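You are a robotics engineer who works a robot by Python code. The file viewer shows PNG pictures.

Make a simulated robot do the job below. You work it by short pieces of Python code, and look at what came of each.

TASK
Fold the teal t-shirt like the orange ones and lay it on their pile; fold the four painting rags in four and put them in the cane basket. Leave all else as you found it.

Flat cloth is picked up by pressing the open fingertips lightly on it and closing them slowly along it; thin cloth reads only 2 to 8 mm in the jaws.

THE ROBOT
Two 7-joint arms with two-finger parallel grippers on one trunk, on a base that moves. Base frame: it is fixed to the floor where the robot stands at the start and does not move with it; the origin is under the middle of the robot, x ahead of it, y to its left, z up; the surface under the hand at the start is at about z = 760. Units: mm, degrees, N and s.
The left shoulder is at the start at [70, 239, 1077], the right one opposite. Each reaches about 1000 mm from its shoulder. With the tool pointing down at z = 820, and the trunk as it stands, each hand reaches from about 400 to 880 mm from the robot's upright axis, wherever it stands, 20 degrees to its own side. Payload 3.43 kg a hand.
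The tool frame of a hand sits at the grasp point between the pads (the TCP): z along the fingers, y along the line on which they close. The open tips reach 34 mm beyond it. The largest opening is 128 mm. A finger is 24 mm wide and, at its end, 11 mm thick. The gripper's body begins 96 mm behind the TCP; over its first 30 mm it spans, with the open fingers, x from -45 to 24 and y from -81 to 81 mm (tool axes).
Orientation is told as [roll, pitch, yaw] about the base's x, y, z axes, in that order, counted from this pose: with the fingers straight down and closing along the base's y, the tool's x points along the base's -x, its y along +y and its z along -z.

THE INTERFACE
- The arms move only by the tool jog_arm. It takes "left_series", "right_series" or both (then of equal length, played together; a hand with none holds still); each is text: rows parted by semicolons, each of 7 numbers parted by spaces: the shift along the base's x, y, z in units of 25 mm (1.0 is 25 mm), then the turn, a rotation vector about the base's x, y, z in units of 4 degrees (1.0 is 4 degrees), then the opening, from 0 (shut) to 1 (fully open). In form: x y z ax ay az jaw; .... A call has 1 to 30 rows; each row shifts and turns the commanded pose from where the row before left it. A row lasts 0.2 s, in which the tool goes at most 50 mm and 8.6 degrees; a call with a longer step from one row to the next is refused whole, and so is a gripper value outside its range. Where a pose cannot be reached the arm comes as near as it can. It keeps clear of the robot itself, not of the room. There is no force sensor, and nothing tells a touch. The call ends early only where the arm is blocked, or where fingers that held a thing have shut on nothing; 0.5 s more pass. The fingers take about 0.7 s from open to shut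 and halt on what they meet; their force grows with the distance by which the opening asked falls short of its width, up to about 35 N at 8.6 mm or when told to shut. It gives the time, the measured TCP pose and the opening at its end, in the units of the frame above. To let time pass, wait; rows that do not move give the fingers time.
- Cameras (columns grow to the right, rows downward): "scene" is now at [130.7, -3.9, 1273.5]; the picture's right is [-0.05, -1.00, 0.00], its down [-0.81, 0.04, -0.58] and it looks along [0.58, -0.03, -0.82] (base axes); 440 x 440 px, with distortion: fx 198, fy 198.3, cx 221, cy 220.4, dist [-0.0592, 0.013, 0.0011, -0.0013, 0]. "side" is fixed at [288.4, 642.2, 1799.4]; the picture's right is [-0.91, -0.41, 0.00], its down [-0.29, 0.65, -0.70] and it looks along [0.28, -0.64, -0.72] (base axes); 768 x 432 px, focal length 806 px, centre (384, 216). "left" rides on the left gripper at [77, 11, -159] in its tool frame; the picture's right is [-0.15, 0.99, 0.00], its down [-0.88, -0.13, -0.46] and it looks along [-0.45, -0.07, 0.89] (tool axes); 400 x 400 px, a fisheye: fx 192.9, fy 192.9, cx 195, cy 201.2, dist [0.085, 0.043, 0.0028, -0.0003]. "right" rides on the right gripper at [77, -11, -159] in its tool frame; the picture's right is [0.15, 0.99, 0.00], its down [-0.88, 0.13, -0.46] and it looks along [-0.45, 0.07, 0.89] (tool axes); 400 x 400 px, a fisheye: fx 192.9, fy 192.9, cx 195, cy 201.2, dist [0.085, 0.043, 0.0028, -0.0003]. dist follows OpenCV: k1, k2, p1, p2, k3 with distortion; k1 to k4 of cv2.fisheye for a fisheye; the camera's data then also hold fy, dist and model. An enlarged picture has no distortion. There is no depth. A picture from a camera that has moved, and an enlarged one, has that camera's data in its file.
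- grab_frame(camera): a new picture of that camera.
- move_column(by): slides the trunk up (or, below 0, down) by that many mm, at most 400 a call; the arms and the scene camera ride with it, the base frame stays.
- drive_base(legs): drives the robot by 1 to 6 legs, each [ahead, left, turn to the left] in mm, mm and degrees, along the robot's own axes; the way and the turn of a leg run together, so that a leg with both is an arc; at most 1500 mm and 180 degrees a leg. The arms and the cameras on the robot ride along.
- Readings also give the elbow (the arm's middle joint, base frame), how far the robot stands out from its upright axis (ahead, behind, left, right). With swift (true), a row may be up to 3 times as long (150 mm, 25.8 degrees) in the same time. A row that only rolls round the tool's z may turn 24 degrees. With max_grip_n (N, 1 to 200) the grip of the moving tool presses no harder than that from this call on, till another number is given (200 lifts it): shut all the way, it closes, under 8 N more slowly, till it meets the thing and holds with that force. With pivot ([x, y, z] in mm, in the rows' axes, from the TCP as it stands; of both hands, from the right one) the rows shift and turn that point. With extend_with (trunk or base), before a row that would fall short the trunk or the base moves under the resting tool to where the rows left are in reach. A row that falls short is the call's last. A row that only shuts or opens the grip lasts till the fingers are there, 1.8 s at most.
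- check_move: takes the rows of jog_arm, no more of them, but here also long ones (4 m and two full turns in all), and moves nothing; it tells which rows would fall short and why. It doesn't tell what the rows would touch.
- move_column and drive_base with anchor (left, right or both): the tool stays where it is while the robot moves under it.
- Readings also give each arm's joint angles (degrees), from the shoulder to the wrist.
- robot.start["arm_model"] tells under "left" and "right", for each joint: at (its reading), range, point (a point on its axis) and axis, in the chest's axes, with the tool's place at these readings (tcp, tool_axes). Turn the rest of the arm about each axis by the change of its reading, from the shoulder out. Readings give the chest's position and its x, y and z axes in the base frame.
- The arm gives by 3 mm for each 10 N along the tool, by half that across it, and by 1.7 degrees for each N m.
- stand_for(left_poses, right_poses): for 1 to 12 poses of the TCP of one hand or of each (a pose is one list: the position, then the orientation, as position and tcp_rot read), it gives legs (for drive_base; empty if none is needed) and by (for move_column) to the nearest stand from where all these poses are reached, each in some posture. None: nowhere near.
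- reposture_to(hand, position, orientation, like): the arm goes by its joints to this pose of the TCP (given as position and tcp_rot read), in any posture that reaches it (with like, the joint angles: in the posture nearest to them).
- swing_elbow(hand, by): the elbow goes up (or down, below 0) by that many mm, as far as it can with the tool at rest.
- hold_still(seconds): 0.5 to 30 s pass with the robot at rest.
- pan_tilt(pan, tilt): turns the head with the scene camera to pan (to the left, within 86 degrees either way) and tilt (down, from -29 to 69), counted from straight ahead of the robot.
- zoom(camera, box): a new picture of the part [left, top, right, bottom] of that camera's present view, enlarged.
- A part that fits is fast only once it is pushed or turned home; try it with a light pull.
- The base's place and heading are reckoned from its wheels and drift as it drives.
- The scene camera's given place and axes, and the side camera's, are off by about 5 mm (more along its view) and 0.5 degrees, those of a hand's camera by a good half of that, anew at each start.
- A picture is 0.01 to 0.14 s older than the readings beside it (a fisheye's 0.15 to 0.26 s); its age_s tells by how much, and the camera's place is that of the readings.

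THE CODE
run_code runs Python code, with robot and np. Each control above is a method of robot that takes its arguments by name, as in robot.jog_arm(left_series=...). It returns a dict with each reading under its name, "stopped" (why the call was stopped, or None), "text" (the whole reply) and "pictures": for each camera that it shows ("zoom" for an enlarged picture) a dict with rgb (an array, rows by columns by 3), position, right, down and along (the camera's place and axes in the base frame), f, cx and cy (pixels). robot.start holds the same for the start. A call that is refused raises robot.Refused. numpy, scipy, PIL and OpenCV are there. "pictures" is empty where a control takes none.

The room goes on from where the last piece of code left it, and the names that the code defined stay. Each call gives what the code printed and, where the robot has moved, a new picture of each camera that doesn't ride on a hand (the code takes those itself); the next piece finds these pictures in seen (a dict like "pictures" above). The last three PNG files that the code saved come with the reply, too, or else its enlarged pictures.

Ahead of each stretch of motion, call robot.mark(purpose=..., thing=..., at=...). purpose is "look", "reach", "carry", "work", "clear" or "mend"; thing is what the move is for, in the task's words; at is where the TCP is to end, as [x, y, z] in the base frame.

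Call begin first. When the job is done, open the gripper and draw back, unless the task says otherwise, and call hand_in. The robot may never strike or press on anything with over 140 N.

Request:
begin()

```text
The code runs in /workdir/runs/start0.
t: 0.0
left_position: [680.6, 246.4, 976.9]
left_tcp_rot: [0.0, 0.1, 0.0]
left_opening: 128.0
left_joint angles: [104.0, 36.3, -91.7, 82.5, 100.2, -97.8, 46.7]
left_elbow: [424.0, 467.0, 1164.0]
right_position: [658.3, -297.7, 949.3]
right_tcp_rot: [-0.1, 0.1, 0.0]
right_opening: 128.0
right_joint angles: [100.4, 43.7, -89.1, 88.6, 97.1, -98.1, 45.5]
right_elbow: [397.0, -512.0, 1137.0]
trunk travel left (down, up): [-557.0, 383.0]
robot x, y, heading: [-2.4, 2.0, -0.0]
stands out: [740.0, 300.0, 540.0, 590.0]
chest position: [5.1, -0.2, 1076.2]
chest axes: [[1.0, 0.0, -0.0047], [0.0, 1.0, 0.0002], [0.0047, -0.0002, 1.0]]
head pan, tilt: [-2.8, 54.4]
at 0 s; pictures: scene, side
```

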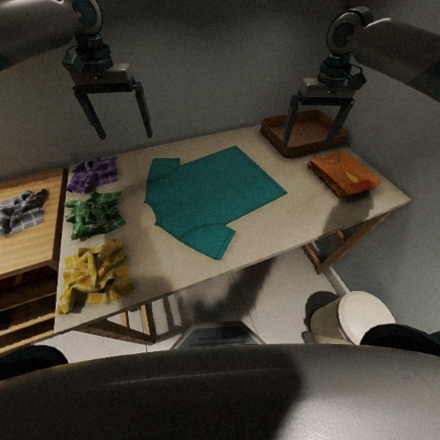

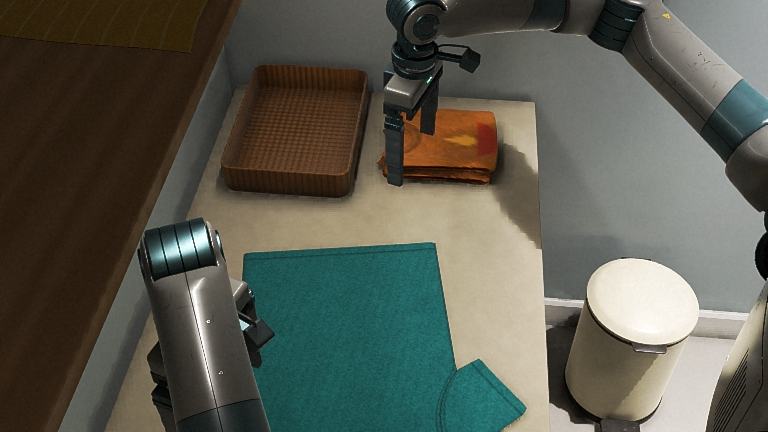

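```python
import numpy as np, cv2
from PIL import Image
print(robot.start.keys())
for k,v in robot.start.items():
    if k not in('pictures','text'): print(k,v)
for k,p in robot.start['pictures'].items():
    print(k,{a:b for a,b in p.items() if a!='rgb'})
z1=robot.zoom(camera='scene',box=[0,120,150,340])
z2=robot.zoom(camera='scene',box=[120,110,320,280])
z3=robot.zoom(camera='scene',box=[250,90,420,230])
print({a:b for a,b in z1['pictures']['zoom'].items() if a!='rgb'}, z1['pictures']['zoom']['rgb'].shape)
```

```text
dict_keys(['stopped', 'text', 't', 'left_position', 'left_tcp_rot', 'left_opening', 'left_joint angles', 'left_elbow', 'right_position', 'right_tcp_rot', 'right_opening', 'right_joint angles', 'right_elbow', 'trunk travel left (down, up)', 'robot x, y, heading', 'stands out', 'chest position', 'chest axes', 'head pan, tilt', 'pictures', 'arm_model'])
stopped None
t 0.0
left_position [680.6, 246.4, 976.9]
left_tcp_rot [0.0, 0.1, 0.0]
left_opening 128.0
left_joint angles [104.0, 36.3, -91.7, 82.5, 100.2, -97.8, 46.7]
left_elbow [424.0, 467.0, 1164.0]
right_position [658.3, -297.7, 949.3]
right_tcp_rot [-0.1, 0.1, 0.0]
right_opening 128.0
right_joint angles [100.4, 43.7, -89.1, 88.6, 97.1, -98.1, 45.5]
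right_elbow [397.0, -512.0, 1137.0]
trunk travel left (down, up) [-557.0, 383.0]
robot x, y, heading [-2.4, 2.0, -0.0]
stands out [740.0, 300.0, 540.0, 590.0]
chest position [5.1, -0.2, 1076.2]
chest axes [[1.0, 0.0, -0.0047], [0.0, 1.0, 0.0002], [0.0047, -0.0002, 1.0]]
head pan, tilt [-2.8, 54.4]
arm_model {'left': {'at': [103.99, 36.32, -91.69, 82.51, 100.24, -97.84, 46.74], 'range': [[-66.0, 170.0], [-23.0, 147.0], [-147.0, 147.0], [2.0, 144.0], [-164.0, 164.0], [-115.0, 115.0], [-172.0, 172.0]], 'point': [[64.9, 163.5, 0.6], [64.9, 239.7, 0.6], [165.3, 315.8, 26.1], [418.4, 467.2, 89.4], [514.3, 412.1, 110.7], [669.4, 247.0, 143.2], [669.9, 246.9, 88.2]], 'axis': [[0.0, -1.0, 0.0002], [-0.2464, 0.0002, 0.9692], [-0.7809, -0.5923, -0.1984], [0.2293, 0.0236, -0.9731], [-0.6778, 0.7213, -0.1423], [-0.7282, -0.6854, -0.0056], [-0.0081, 0.0004, 1.0]], 'slides': [False, False, False, False, False, False, False], 'tcp': [671.3, 246.9, -92.8], 'tool_axes': [[-1.0, 0.0, -0.0081], [0.0, 1.0, -0.0004], [0.0081, -0.0004, -1.0]]}, 'right': {'at': [100.35, 43.66, -89.12, 88.6, 97.12, -98.13, 45.49], 'range': [[-66.0, 170.0], [-23.0, 147.0], [-147.0, 147.0], [2.0, 144.0], [-164.0, 164.0], [-115.0, 115.0], [-172.0, 172.0]], 'point': [[64.9, -163.1, 0.7], [64.9, -239.2, 0.7], [156.3, -327.9, 17.9], [391.6, -511.4, 62.5], [488.9, -458.4, 82.4], [647.5, -296.7, 115.7], [647.9, -296.8, 60.7]], 'axis': [[0.0, -1.0, 0.0002], [0.1843, -0.0002, -0.9829], [0.711, -0.6904, 0.1335], [-0.1947, -0.0109, 0.9808], [0.6928, 0.7063, 0.1454], [0.7131, -0.701, 0.0074], [0.008, -0.0024, -1.0]], 'slides': [False, False, False, False, False, False, False], 'tcp': [649.4, -297.3, -120.3], 'tool_axes': [[-1.0, 0.0, -0.008], [0.0, 1.0, -0.0024], [0.008, -0.0024, -1.0]]}}
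scene {'position': array([ 130.7,   -3.9, 1273.5]), 'right': array([-0.0482, -0.9988,  0.    ]), 'down': array([-0.8145,  0.0393, -0.5788]), 'along': array([ 0.5781, -0.0279, -0.8155]), 'f': 198.0, 'cx': 221.0, 'cy': 220.4, 'fy': 198.3, 'dist': array([-0.0592,  0.013 ,  0.0011, -0.0013,  0.    ]), 'model': 'radial', 'age_s': 0.114}
right {'position': array([ 581.9, -309.3, 1107.7]), 'right': array([-0.1457,  0.9893, -0.003 ]), 'down': array([0.8815, 0.1313, 0.4535]), 'along': array([ 0.449 ,  0.0634, -0.8913]), 'f': 192.9, 'cx': 195.0, 'cy': 201.2, 'fy': 192.9, 'dist': array([ 0.085 ,  0.043 ,  0.0028, -0.0003]), 'model': 'fisheye', 'age_s': 0.199}
left {'position': array([ 602.5,  259.1, 1136.3]), 'right': array([ 0.1473,  0.9891, -0.0017]), 'down': array([ 0.8813, -0.1305,  0.4542]), 'along': array([ 0.4489, -0.0684, -0.8909]), 'f': 192.9, 'cx': 195.0, 'cy': 201.2, 'fy': 192.9, 'dist': array([ 0.085 ,  0.043 ,  0.0028, -0.0003]), 'model': 'fisheye', 'age_s': 0.21}
side {'position': array([ 288.4,  642.2, 1799.4]), 'right': array([-0.9135, -0.4067,  0.    ]), 'down': array([-0.2913,  0.6542, -0.698 ]), 'along': array([ 0.2839, -0.6376, -0.7161]), 'f': 806.1, 'cx': 384.0, 'cy': 216.0, 'age_s': 0.108}
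{'position': array([ 130.7,   -3.9, 1273.5]), 'right': array([-0.0482, -0.9988,  0.    ]), 'down': array([-0.8145,  0.0393, -0.5788]), 'along': array([ 0.5781, -0.0279, -0.8155]), 'f': 372.5, 'cx': 448.8, 'cy': 201.6, 'age_s': 0.114} (440, 440, 3)
at 0 s; pictures: 002_zoom.png, 003_zoom.png, 004_zoom.png
```

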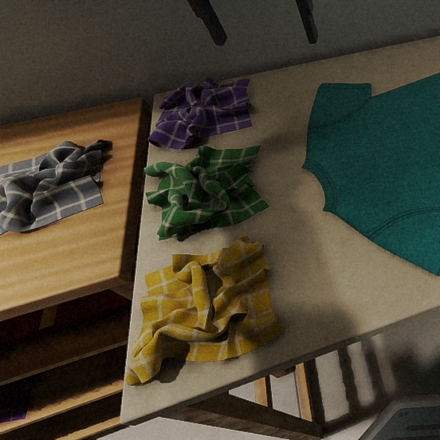

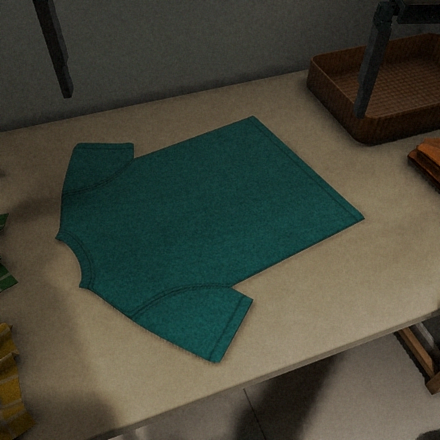

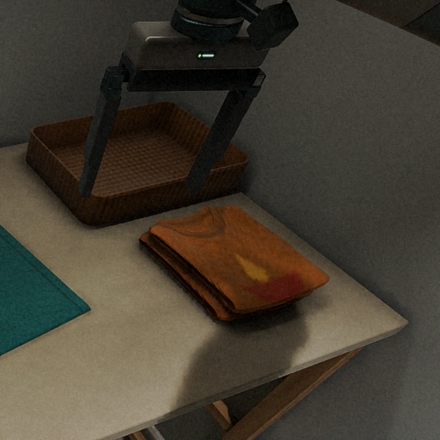

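```python
def save(img,name,scale=1,gain=1.0):
    a=np.asarray(img)
    if gain!=1: a=np.clip(255*(a/255.)**(1/gain),0,255).astype(np.uint8)
    im=Image.fromarray(a)
    if scale!=1: im=im.resize((int(im.width*scale),int(im.height*scale)),Image.LANCZOS)
    im.save(name)
za=robot.zoom(camera='side',box=[370,85,520,200])['pictures']['zoom']
save(za['rgb'],'a.png',1.3,1.3)
L=robot.grab_frame(camera='left')['pictures']['left']; R=robot.grab_frame(camera='right')['pictures']['right']
save(L['rgb'],'b.png',2,1.3); save(R['rgb'],'c.png',2,1.3)
```

```text
at 0 s; pictures: a.png, b.png, c.png
```

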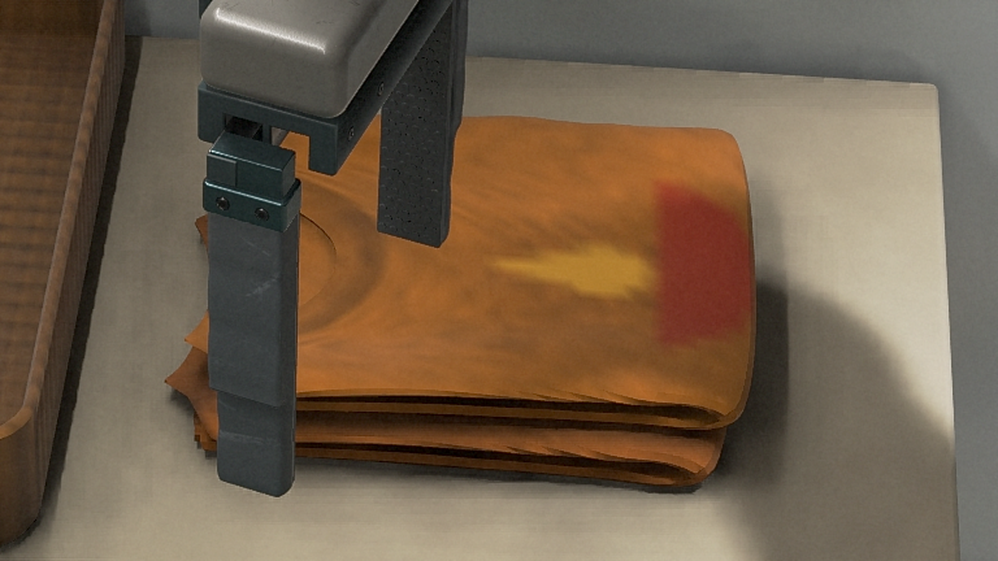

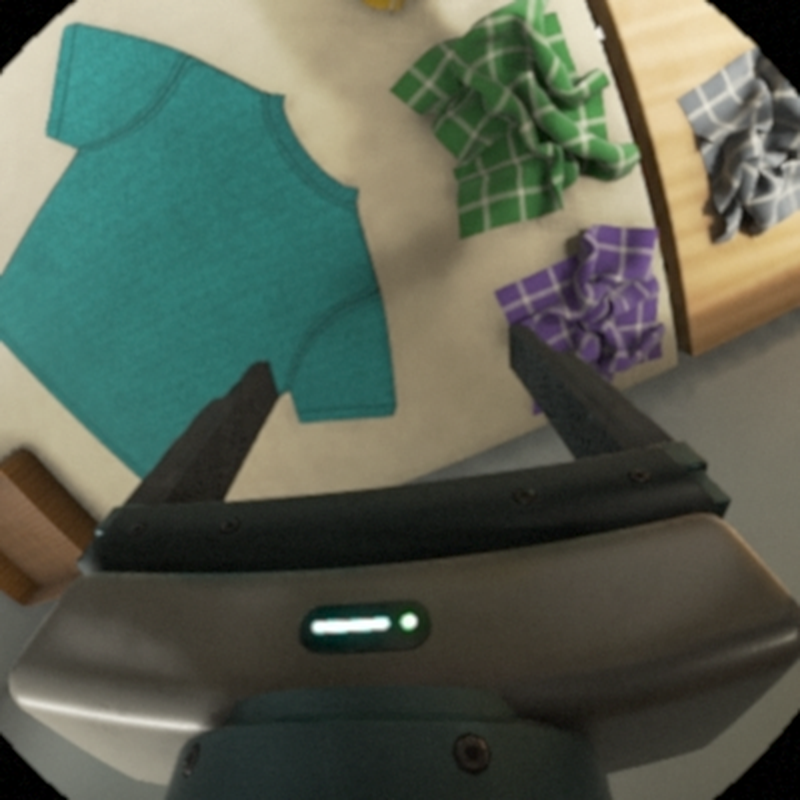

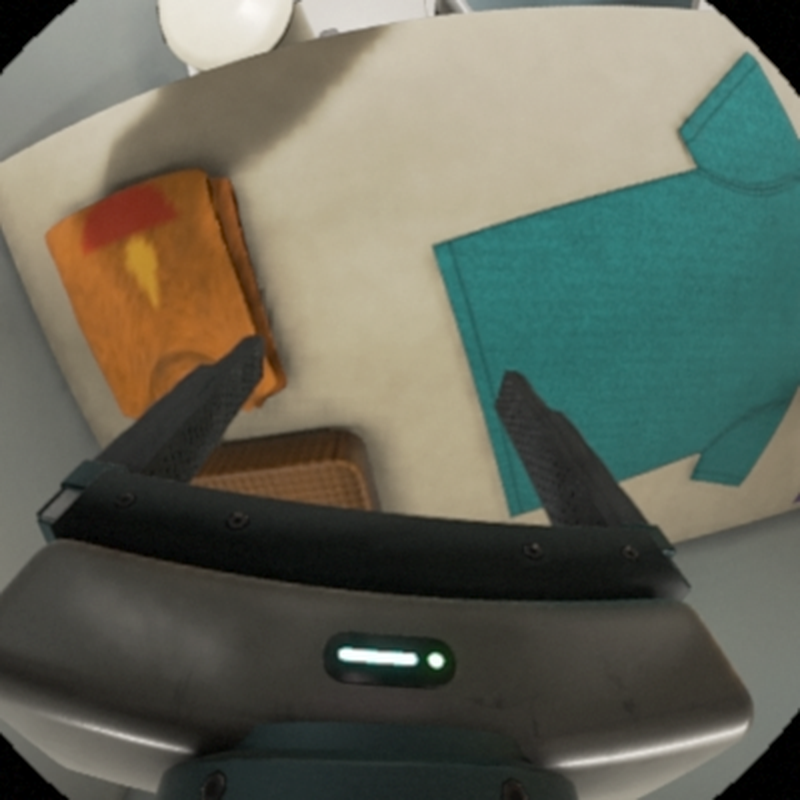

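```python
def proj(p,X):
    X=np.asarray(X,float); sh=X.shape[:-1]; X=X.reshape(-1,3)
    d=X-p['position']
    x=d@p['right']; y=d@p['down']; z=d@p['along']
    f=p['f']; fy=p.get('fy',f); m=p.get('model')
    if m=='fisheye':
        r=np.hypot(x,y); th=np.arctan2(r,z); k=p['dist']
        thd=th*(1+k[0]*th**2+k[1]*th**4+k[2]*th**6+k[3]*th**8)
        s=thd/np.maximum(r,1e-9); u=x*s; v=y*s
        bad=th>1.4
    else:
        bad=z<=1
        z=np.where(bad,1,z)
        u=x/z; v=y/z
        if m=='radial':
            k1,k2,p1,p2,k3=p['dist']; r2=u*u+v*v
            bad|=r2>4
            c=1+k1*r2+k2*r2**2+k3*r2**3
            u,v=u*c+2*p1*u*v+p2*(r2+2*u*u), v*c+p1*(r2+2*v*v)+2*p2*u*v
    o=np.stack([f*u+p['cx'],fy*v+p['cy']],-1); o[bad]=-1000
    return o.reshape(*sh,2)
def ray(p,uv):
    u=(uv[0]-p['cx'])/p['f']; v=(uv[1]-p['cy'])/p.get('fy',p['f']); m=p.get('model')
    if m=='fisheye':
        k=p['dist']; thd=np.hypot(u,v); th=thd
        for _ in range(30):
            th=th-(th*(1+k[0]*th**2+k[1]*th**4+k[2]*th**6+k[3]*th**8)-thd)/(1+3*k[0]*th**2+5*k[1]*th**4+7*k[2]*th**6+9*k[3]*th**8)
        s=np.sin(th)/max(thd,1e-9); d=np.array([u*s,v*s,np.cos(th)])
    else:
        if m=='radial':
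            q=cv2.undistortPointsIter(np.array([[[u,v]]],float),np.eye(3),np.array(p['dist']),None,None,(3,50,1e-9))[0,0]; u,v=q
        d=np.array([u,v,1.])
    d=d[0]*p['right']+d[1]*p['down']+d[2]*p['along']
    return d/np.linalg.norm(d)
def hit(p,uv,z):
    d=ray(p,uv); t=(z-p['position'][2])/d[2]; return p['position']+t*d
def tri(obs):
    A=np.zeros((3,3)); b=np.zeros(3)
    for p,uv in obs:
        d=ray(p,uv); M=np.eye(3)-np.outer(d,d); A+=M; b+=M@p['position']
    X=np.linalg.solve(A,b)
    return X,[float(np.linalg.norm(np.cross(X-p['position'],ray(p,uv)))) for p,uv in obs]
def ortho(p,xr,yr,z=760,s=1.0,grid=50,gain=1.4,marks=None):
    # picture: up=+x, left=+y
    xs=np.arange(xr[1],xr[0],-1/s); ys=np.arange(yr[1],yr[0],-1/s)
    Y,X=np.meshgrid(ys,xs); uv=proj(p,np.stack([X,Y,np.full_like(X,z)],-1)).astype(np.float32)
    im=cv2.remap(np.asarray(p['rgb']),uv[...,0],uv[...,1],cv2.INTER_CUBIC)
    im=np.clip(255*(im/255.)**(1/gain),0,255).astype(np.uint8)
    if grid:
        ov=im.copy()
        for x in np.arange(np.ceil(xr[0]/grid)*grid,xr[1],grid):
            r=int((xr[1]-x)*s); cv2.line(ov,(0,r),(im.shape[1],r),(255,255,255),1)
        for y in np.arange(np.ceil(yr[0]/grid)*grid,yr[1],grid):
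            c=int((yr[1]-y)*s); cv2.line(ov,(c,0),(c,im.shape[0]),(255,255,255),1)
        im=cv2.addWeighted(ov,0.25,im,0.75,0)
        for x in np.arange(np.ceil(xr[0]/grid)*grid,xr[1],grid):
            r=int((xr[1]-x)*s); cv2.putText(im,str(int(x)),(2,r-2),0,0.38,(255,255,0),1,cv2.LINE_AA)
        for y in np.arange(np.ceil(yr[0]/grid)*grid,yr[1],grid):
            c=int((yr[1]-y)*s); cv2.putText(im,str(int(y)),(c+2,11),0,0.38,(255,255,0),1,cv2.LINE_AA)
    if marks is not None:
        for m in marks:
            cv2.circle(im,(int(round((yr[1]-m[1])*s)),int(round((xr[1]-m[0])*s))),4,(255,0,0),1,cv2.LINE_AA)
    return im
S0=robot.start['pictures']['scene']; SD0=robot.start['pictures']['side']
save(ortho(S0,(200,1050),(-800,900),s=0.75,grid=100),'a.png')
save(ortho(SD0,(200,1050),(-800,900),s=0.75,grid=100),'b.png')
save(np.vstack([ortho(L,(300,1000),(-800,900),s=0.7,grid=100),ortho(R,(300,1000),(-800,900),s=0.7,grid=100)]),'c.png')
```

```text
at 0 s; pictures: a.png, b.png, c.png
```

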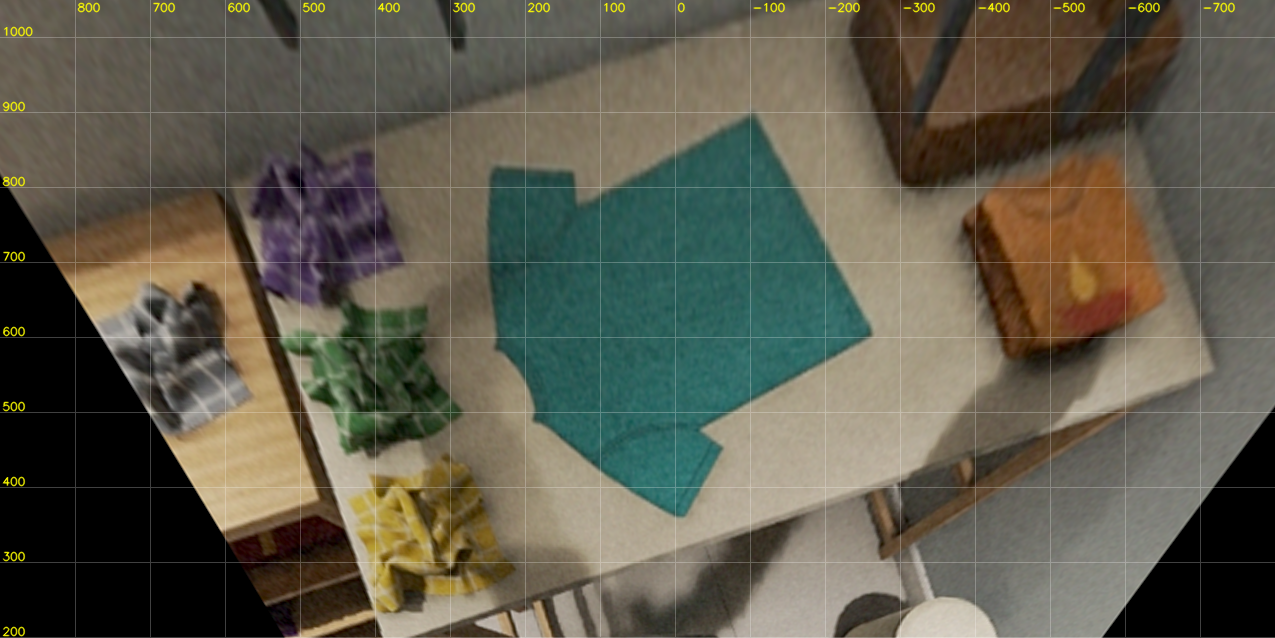

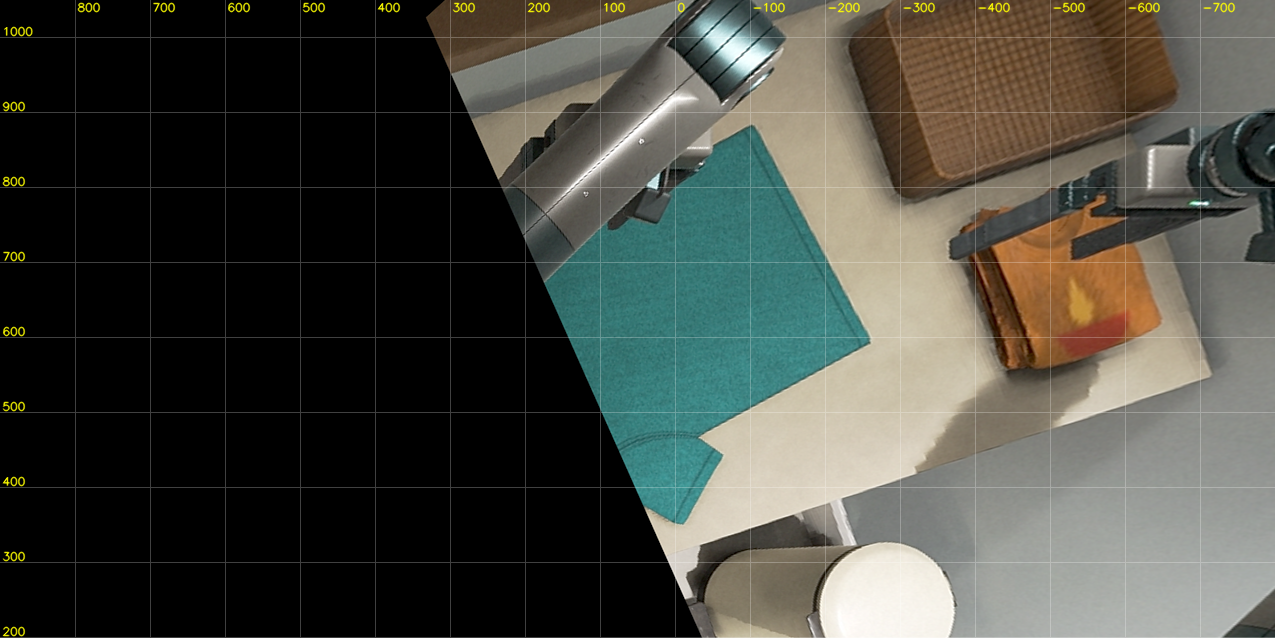

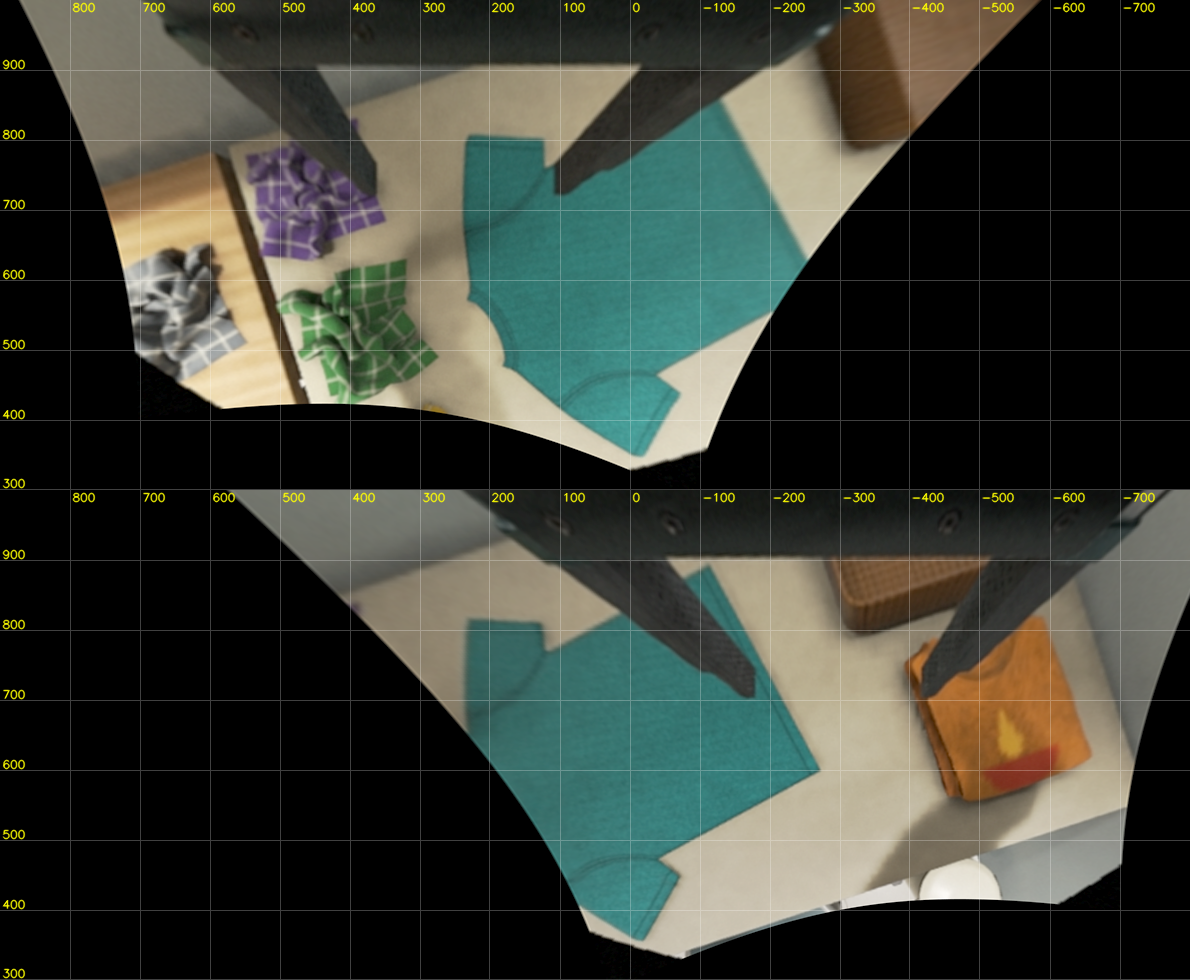

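```python
def Z(cam,box): return robot.zoom(camera=cam,box=box)['pictures']['zoom']
zb=Z('side',[370,130,450,195]); save(zb['rgb'],'a.png',1.3,1.5)
zc=Z('scene',[300,135,390,210]); save(zc['rgb'],'b.png',2,1.7)
zd=Z('right',[10,70,160,220]); save(zd['rgb'],'c.png',2,1.3)
print(zb['rgb'].shape,zc['rgb'].shape,zd['rgb'].shape)
# hem near corner, near sleeve tip
print(tri([(SD0,(435,243)),(R,(217,122)),(S0,(287.5,192.5))]))
print(tri([(SD0,(527,409)),(R,(374,26.5)),(L,(33,11)),(S0,(219.5,260))]))
print('bin',tri([(SD0,(643,302)),(S0,(366,316))]))
```

```text
(432, 768, 3) (440, 440, 3) (400, 400, 3)
(array([ 598.80507247, -265.39368461,  758.28682009]), [6.087627657727892, 3.6741923114493265, 6.135395627421196])
(array([353.19477353, -11.01289639, 761.46891787]), [4.41229128170749, 5.143928775757646, 5.268323476392847, 5.462043103416137])
bin (array([ 224.67068422, -589.27299909,  419.31781858]), [11.859136386353526, 11.85913638635366])
at 0 s; pictures: a.png, b.png, c.png
```

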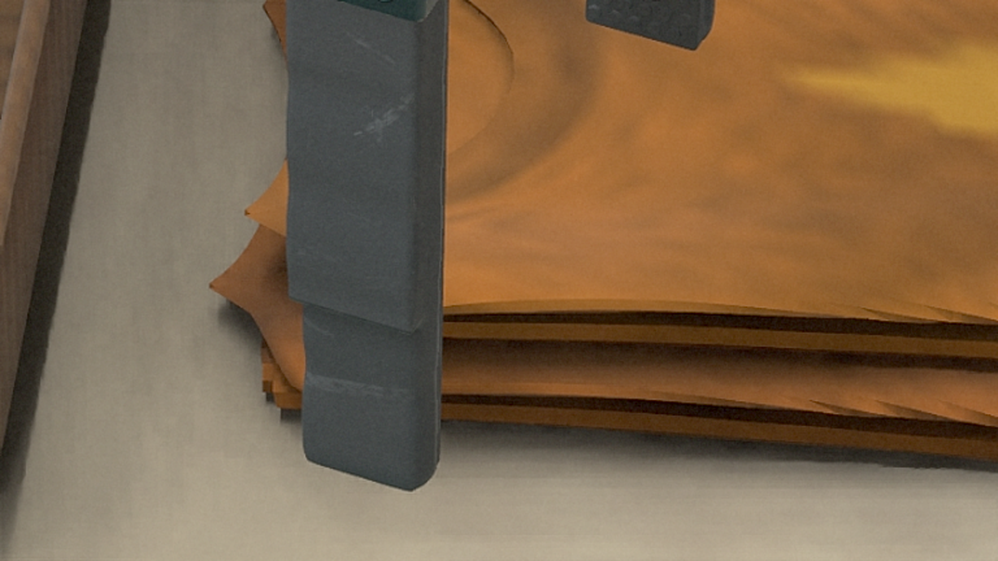

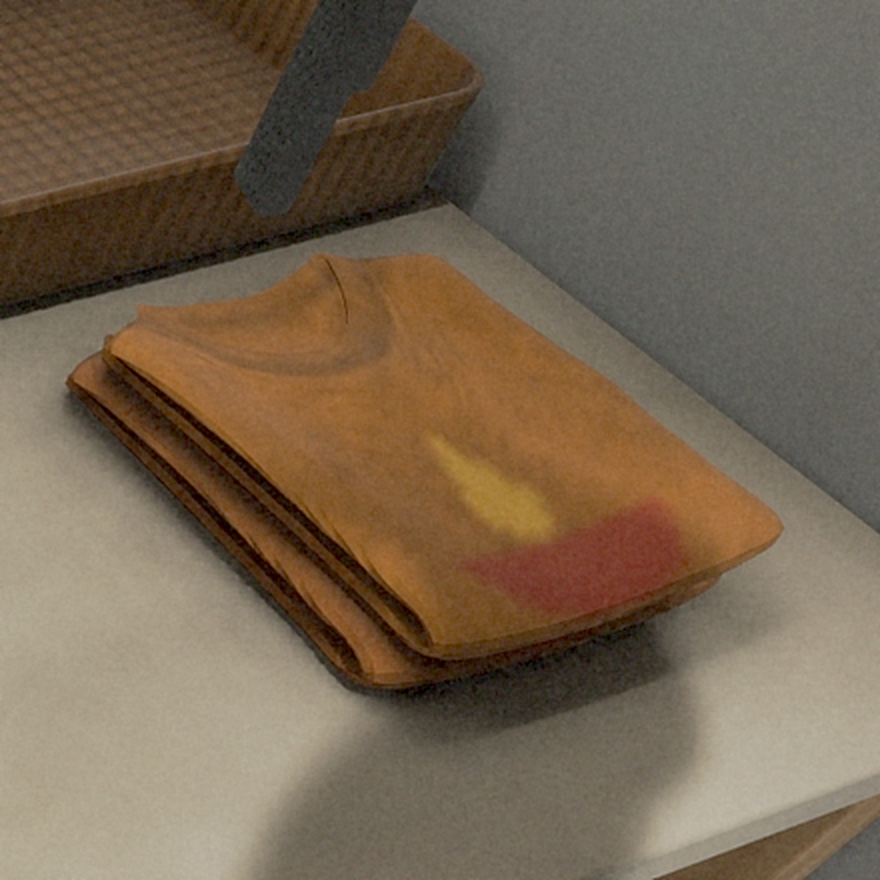

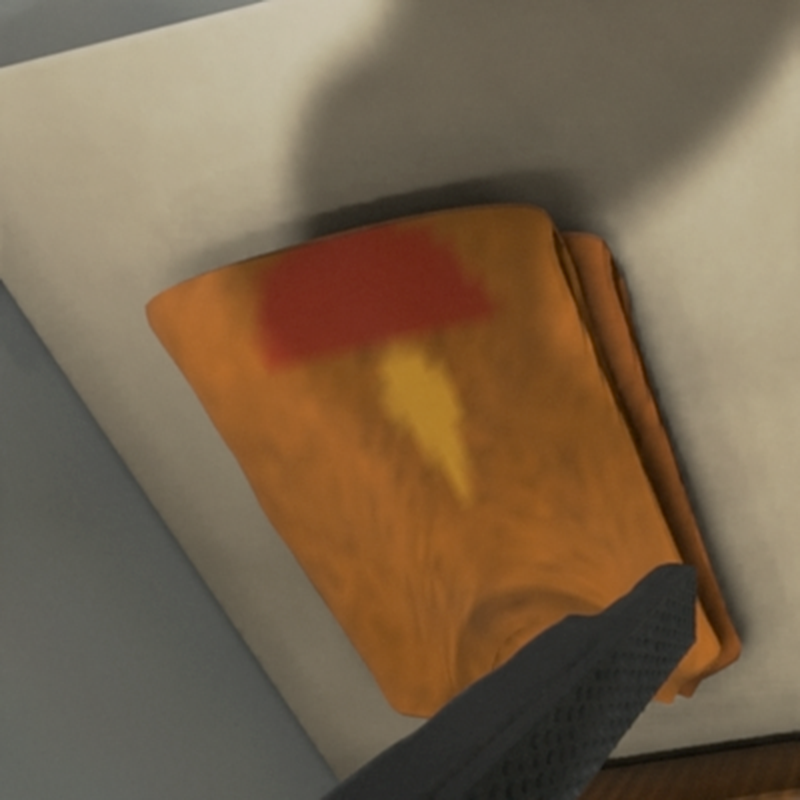

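```python
np.set_printoptions(precision=1,suppress=True)
def d(a,s): return (a[0]/s-0.5+0.5/s,a[1]/s-0.5+0.5/s)
for n,(a,b,c) in dict(nr=((780,530),(148,310),(735,135)),nl=((430,650),(548,212),(742,412)),tip=((432,435),(470,505),(497,263)),redL=((462,567),(495,312),(658,342)),redR=((668,497),(268,372),(655,182))).items():
    print(n,tri([(zc,d(a,2)),(zd,d(b,2)),(za,d(c,1.3))]))
print('far right',tri([(zc,d((435,258),2)),(zd,d((400,712),2))]))
print('far left',tri([(zc,d((105,348),2)),(za,d((185,345),1.3))]))
print('low far left',tri([(zc,d((67,383),2)),(za,d((165,380),1.3)),(zd,d((740,655),2))]))
ze=Z('scene',[250,95,370,170]); save(ze['rgb'],'a.png',2,1.7)
zf=Z('side',[200,45,400,215]); save(zf['rgb'],'b.png',1.3,1.4)
save(np.hstack([ortho(zc,(500,880),(-720,-340),z=800,s=1.5),ortho(zd,(500,880),(-720,-340),z=800,s=1.5)]),'c.png')
```

```text
nr (array([ 613.4, -613.5,  792.5]), [4.284193628652137, 8.257029349616145, 7.978887471487385])
nl (array([ 558. , -454.8,  788.9]), [6.9064522053202815, 6.2891163022116965, 7.1937761224404495])
tip (array([ 674.9, -501.3,  790.1]), [3.8044024463381634, 6.917030683782197, 8.44637998179134])
redL (array([ 597. , -478.5,  792.5]), [4.340963678851375, 5.290344328479214, 5.661740158512033])
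redR (array([ 631.8, -574.6,  792.3]), [3.0565536576299155, 6.3850883286172575, 7.971383659952265])
far right (array([ 801.8, -561.2,  785.8]), [3.7769065249313654, 3.776906524931424])
far left (array([ 759.9, -399.6,  780.5]), [6.6627456127674956, 6.662745612767843])
low far left (array([ 757.9, -389.3,  764.6]), [8.096231626000417, 12.726723135424846, 6.735712009715703])
at 0 s; pictures: a.png, b.png, c.png
```

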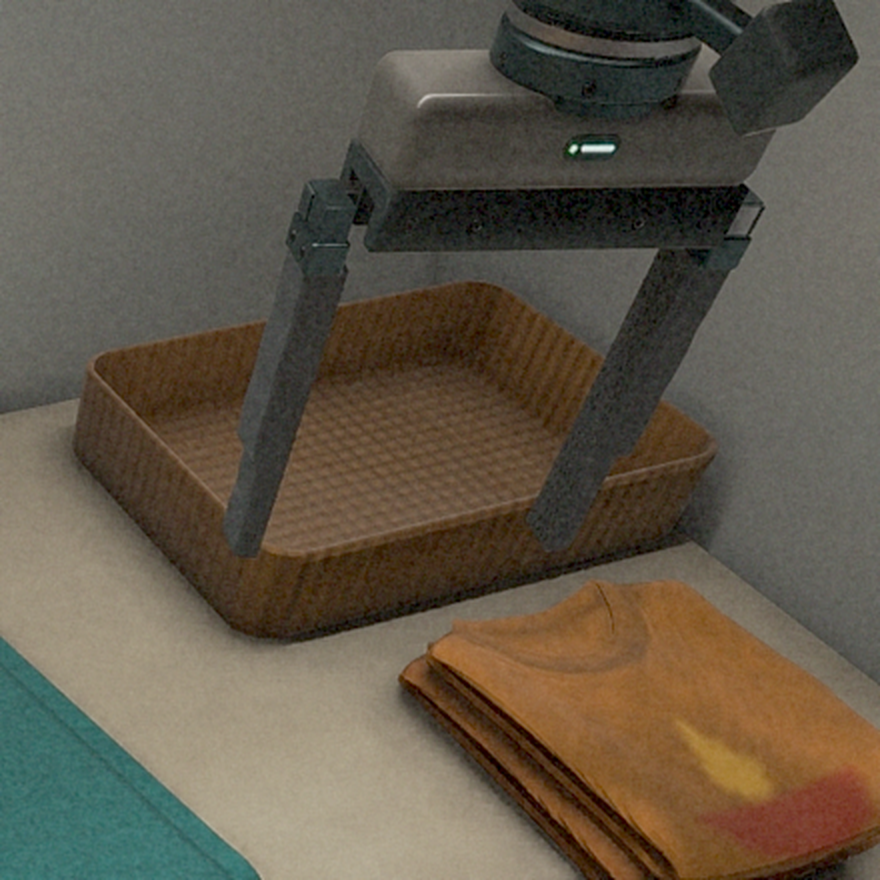

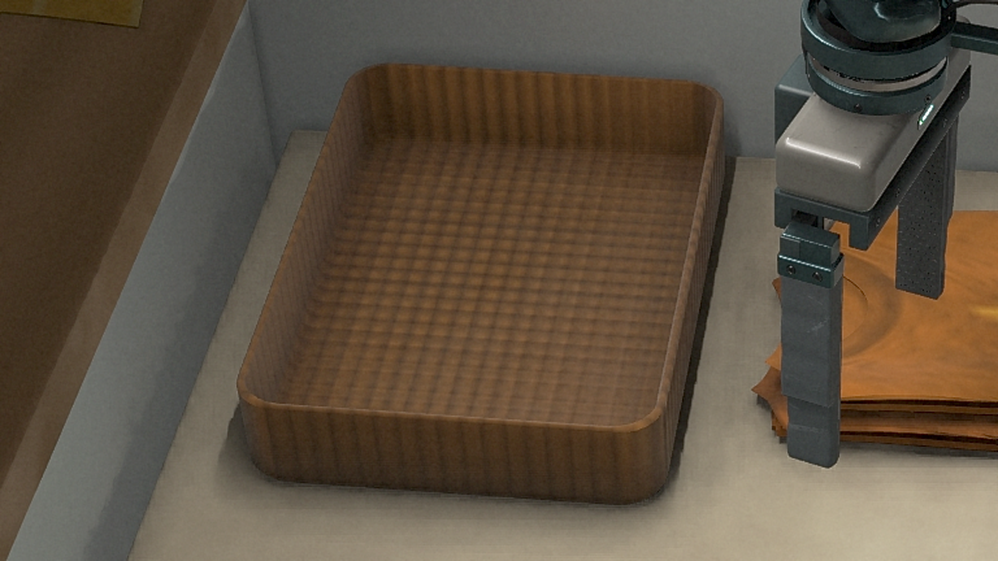

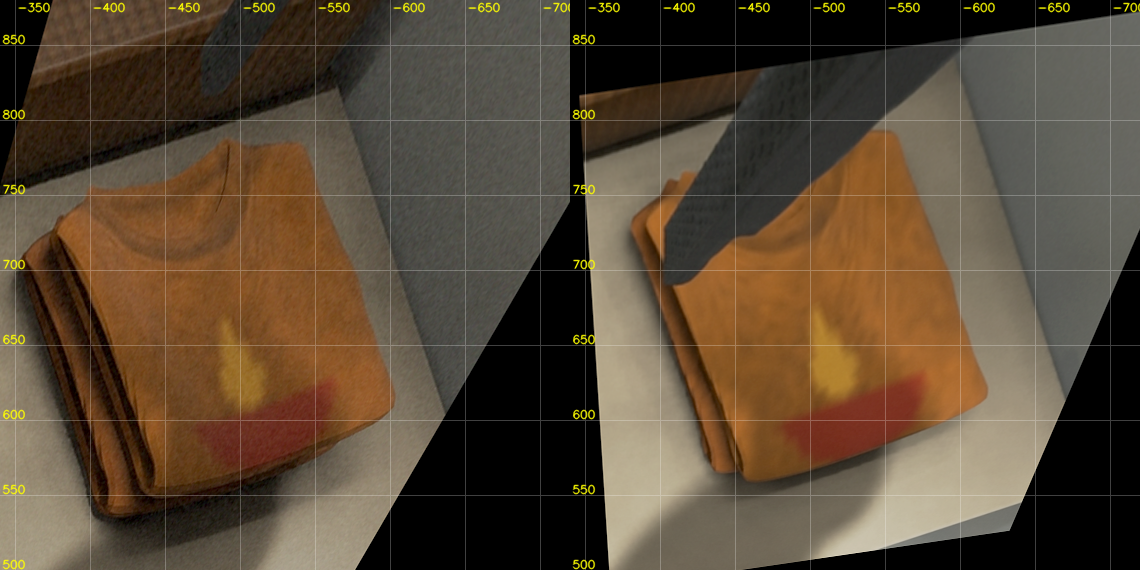

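```python
g1=Z('scene',[55,235,140,320]); g2=Z('scene',[55,150,135,245]); g3=Z('scene',[0,175,70,245])
save(np.hstack([g1['rgb'],g2['rgb'],g3['rgb']]),'a.png',1.2,1.7)
g4=Z('left',[185,0,345,160]); save(g4['rgb'],'b.png',2,1.3)
g5=Z('scene',[100,250,400,400]); save(g5['rgb'],'c.png',2,1.7)
```

```text
at 0 s; pictures: a.png, b.png, c.png
```

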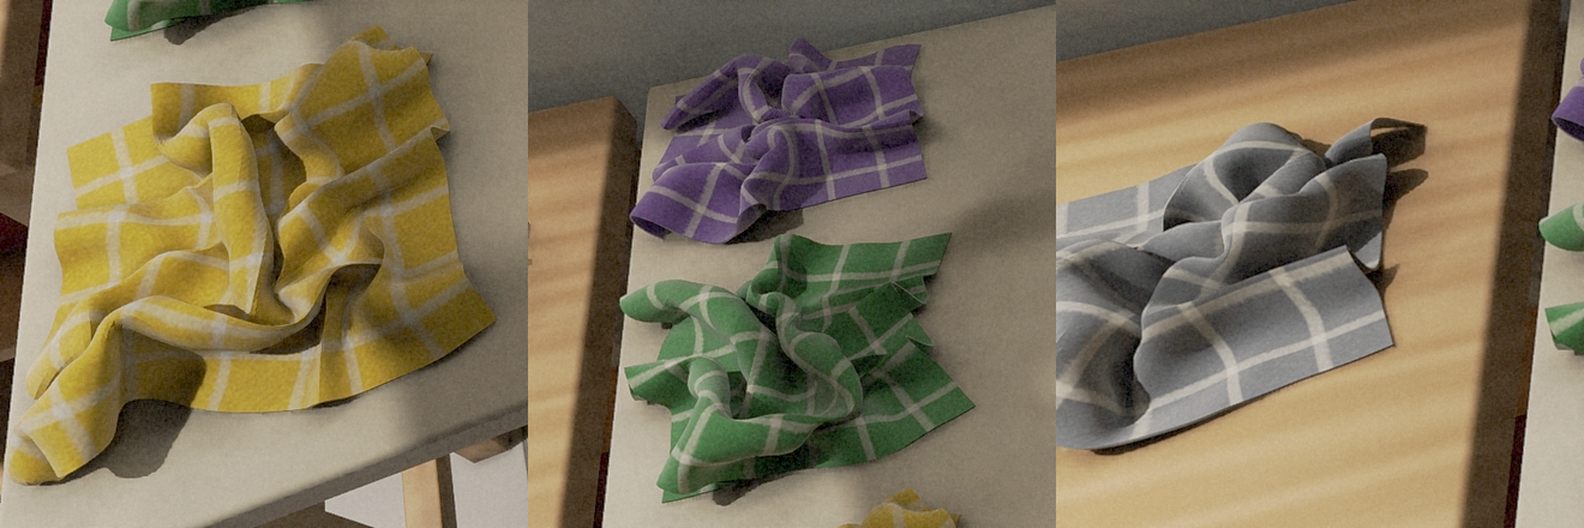

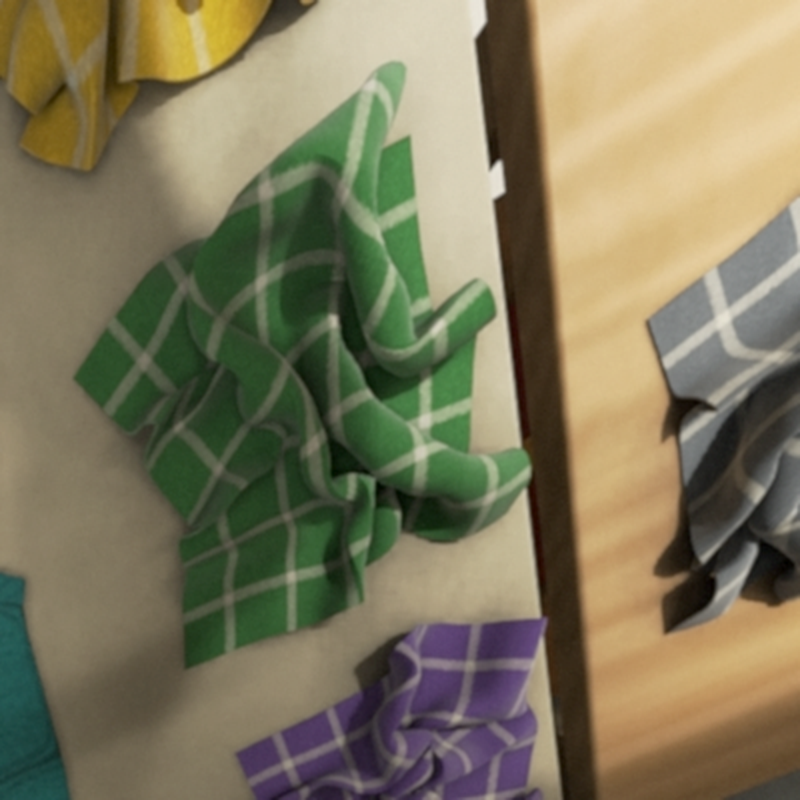

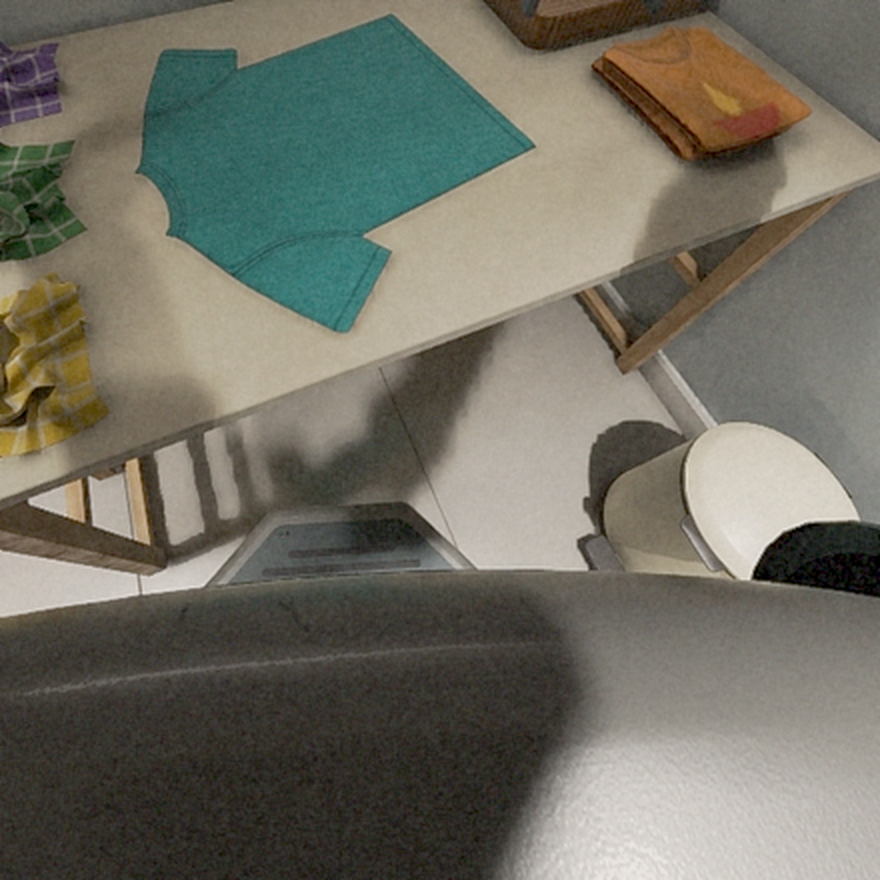

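```python
from scipy.spatial.transform import Rotation as Rot
TH=np.radians(18.3)
def ab(X): X=np.asarray(X,float); return np.array([X[0]*np.cos(TH)+X[1]*np.sin(TH),-X[0]*np.sin(TH)+X[1]*np.cos(TH),*X[2:]])
def xy(a,b,*z): return np.array([a*np.cos(TH)-b*np.sin(TH),a*np.sin(TH)+b*np.cos(TH),*z])
for n,px,z in [('legL',(160,570),0),('legR',(628,370),0),('pedal',(592,540),20),('binbot',(604,510),0),('wallbase',(660,385),0),('wallbase2',(700,430),0),
               ('baseFL',(268,512),200),('baseFR',(410,502),200),('baseL',(205,585),200),('baseR',(478,568),200),('baseFL',(268,512),300),('baseFR',(410,502),300),('baseR',(478,568),300)]:
    X=hit(g5,d(px,2),z); print(n,X,ab(X))
print('pedal side',ab(hit(SD0,(620,425),20)), 'wall',ab(hit(SD0,(560,325),0)))
for n,px in [('nl',(245,395)),('nr',(655,420)),('fl',(360,68)),('fr',(718,88))]:
    pass
for n,a,b in [('farleft',(95,358),(243,395)),('nearleft',(275,555),(652,422)),('nearright',(715,448),(716,90)),('farright',(485,283),(365,68))]:
    X,e=tri([(ze,d(a,2)),(zf,d(b,1.3))]); print(n,X,ab(X),e)
print('table far right',ab(hit(zf,d((293,131),1.3),760)))
print(robot.check_move(left_series='0 0 -7 0 0 0 1')['text'])
```

```text
legL [213.3 369.4   0. ] [318.5 283.7   0. ]
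legR [ 568.6 -691.     0. ] [ 322.8 -834.6    0. ]
pedal [ 221.5 -489.3   20. ] [  56.7 -534.1   20. ]
binbot [ 275.3 -538.5    0. ] [  92.3 -597.7    0. ]
wallbase [ 529.  -754.1    0. ] [ 265.4 -882.1    0. ]
wallbase2 [ 423.6 -805.6    0. ] [ 149.2 -897.9    0. ]
baseFL [277.9 134.9 200. ] [306.2  40.8 200. ]
baseFR [ 281.6 -115.6  200. ] [ 231.1 -198.1  200. ]
baseL [175.8 233.8 200. ] [240.4 166.8 200. ]
baseR [ 177.7 -217.7  200. ] [ 100.3 -262.5  200. ]
baseFL [264.2 121.9 300. ] [289.1  32.8 300. ]
baseFR [ 267.5 -105.2  300. ] [ 221.  -183.8  300. ]
baseR [ 173.3 -197.8  300. ] [ 102.4 -242.2  300. ]
pedal side [  -1.4 -549.6   20. ] wall [ 125.7 -856.9    0. ]
farleft [ 998.2 -233.2  822.1] [ 874.5 -534.8  822.1] [4.167880034474935, 4.167880034474862]
nearleft [ 779.8 -296.3  826.6] [ 647.4 -526.2  826.6] [1.0914269165693127, 1.091426916569441]
nearright [ 877.1 -588.   824.1] [ 648.1 -833.6  824.1] [1.217178672296123, 1.2171786722961415]
farright [1088.8 -521.6  822.7] [ 870.  -837.1  822.7] [1.3457207332229575, 1.3457207332228753]
table far right [ 927.1 -848.5  760. ]
every row is in reach
at 0 s; pictures: scene, side
```

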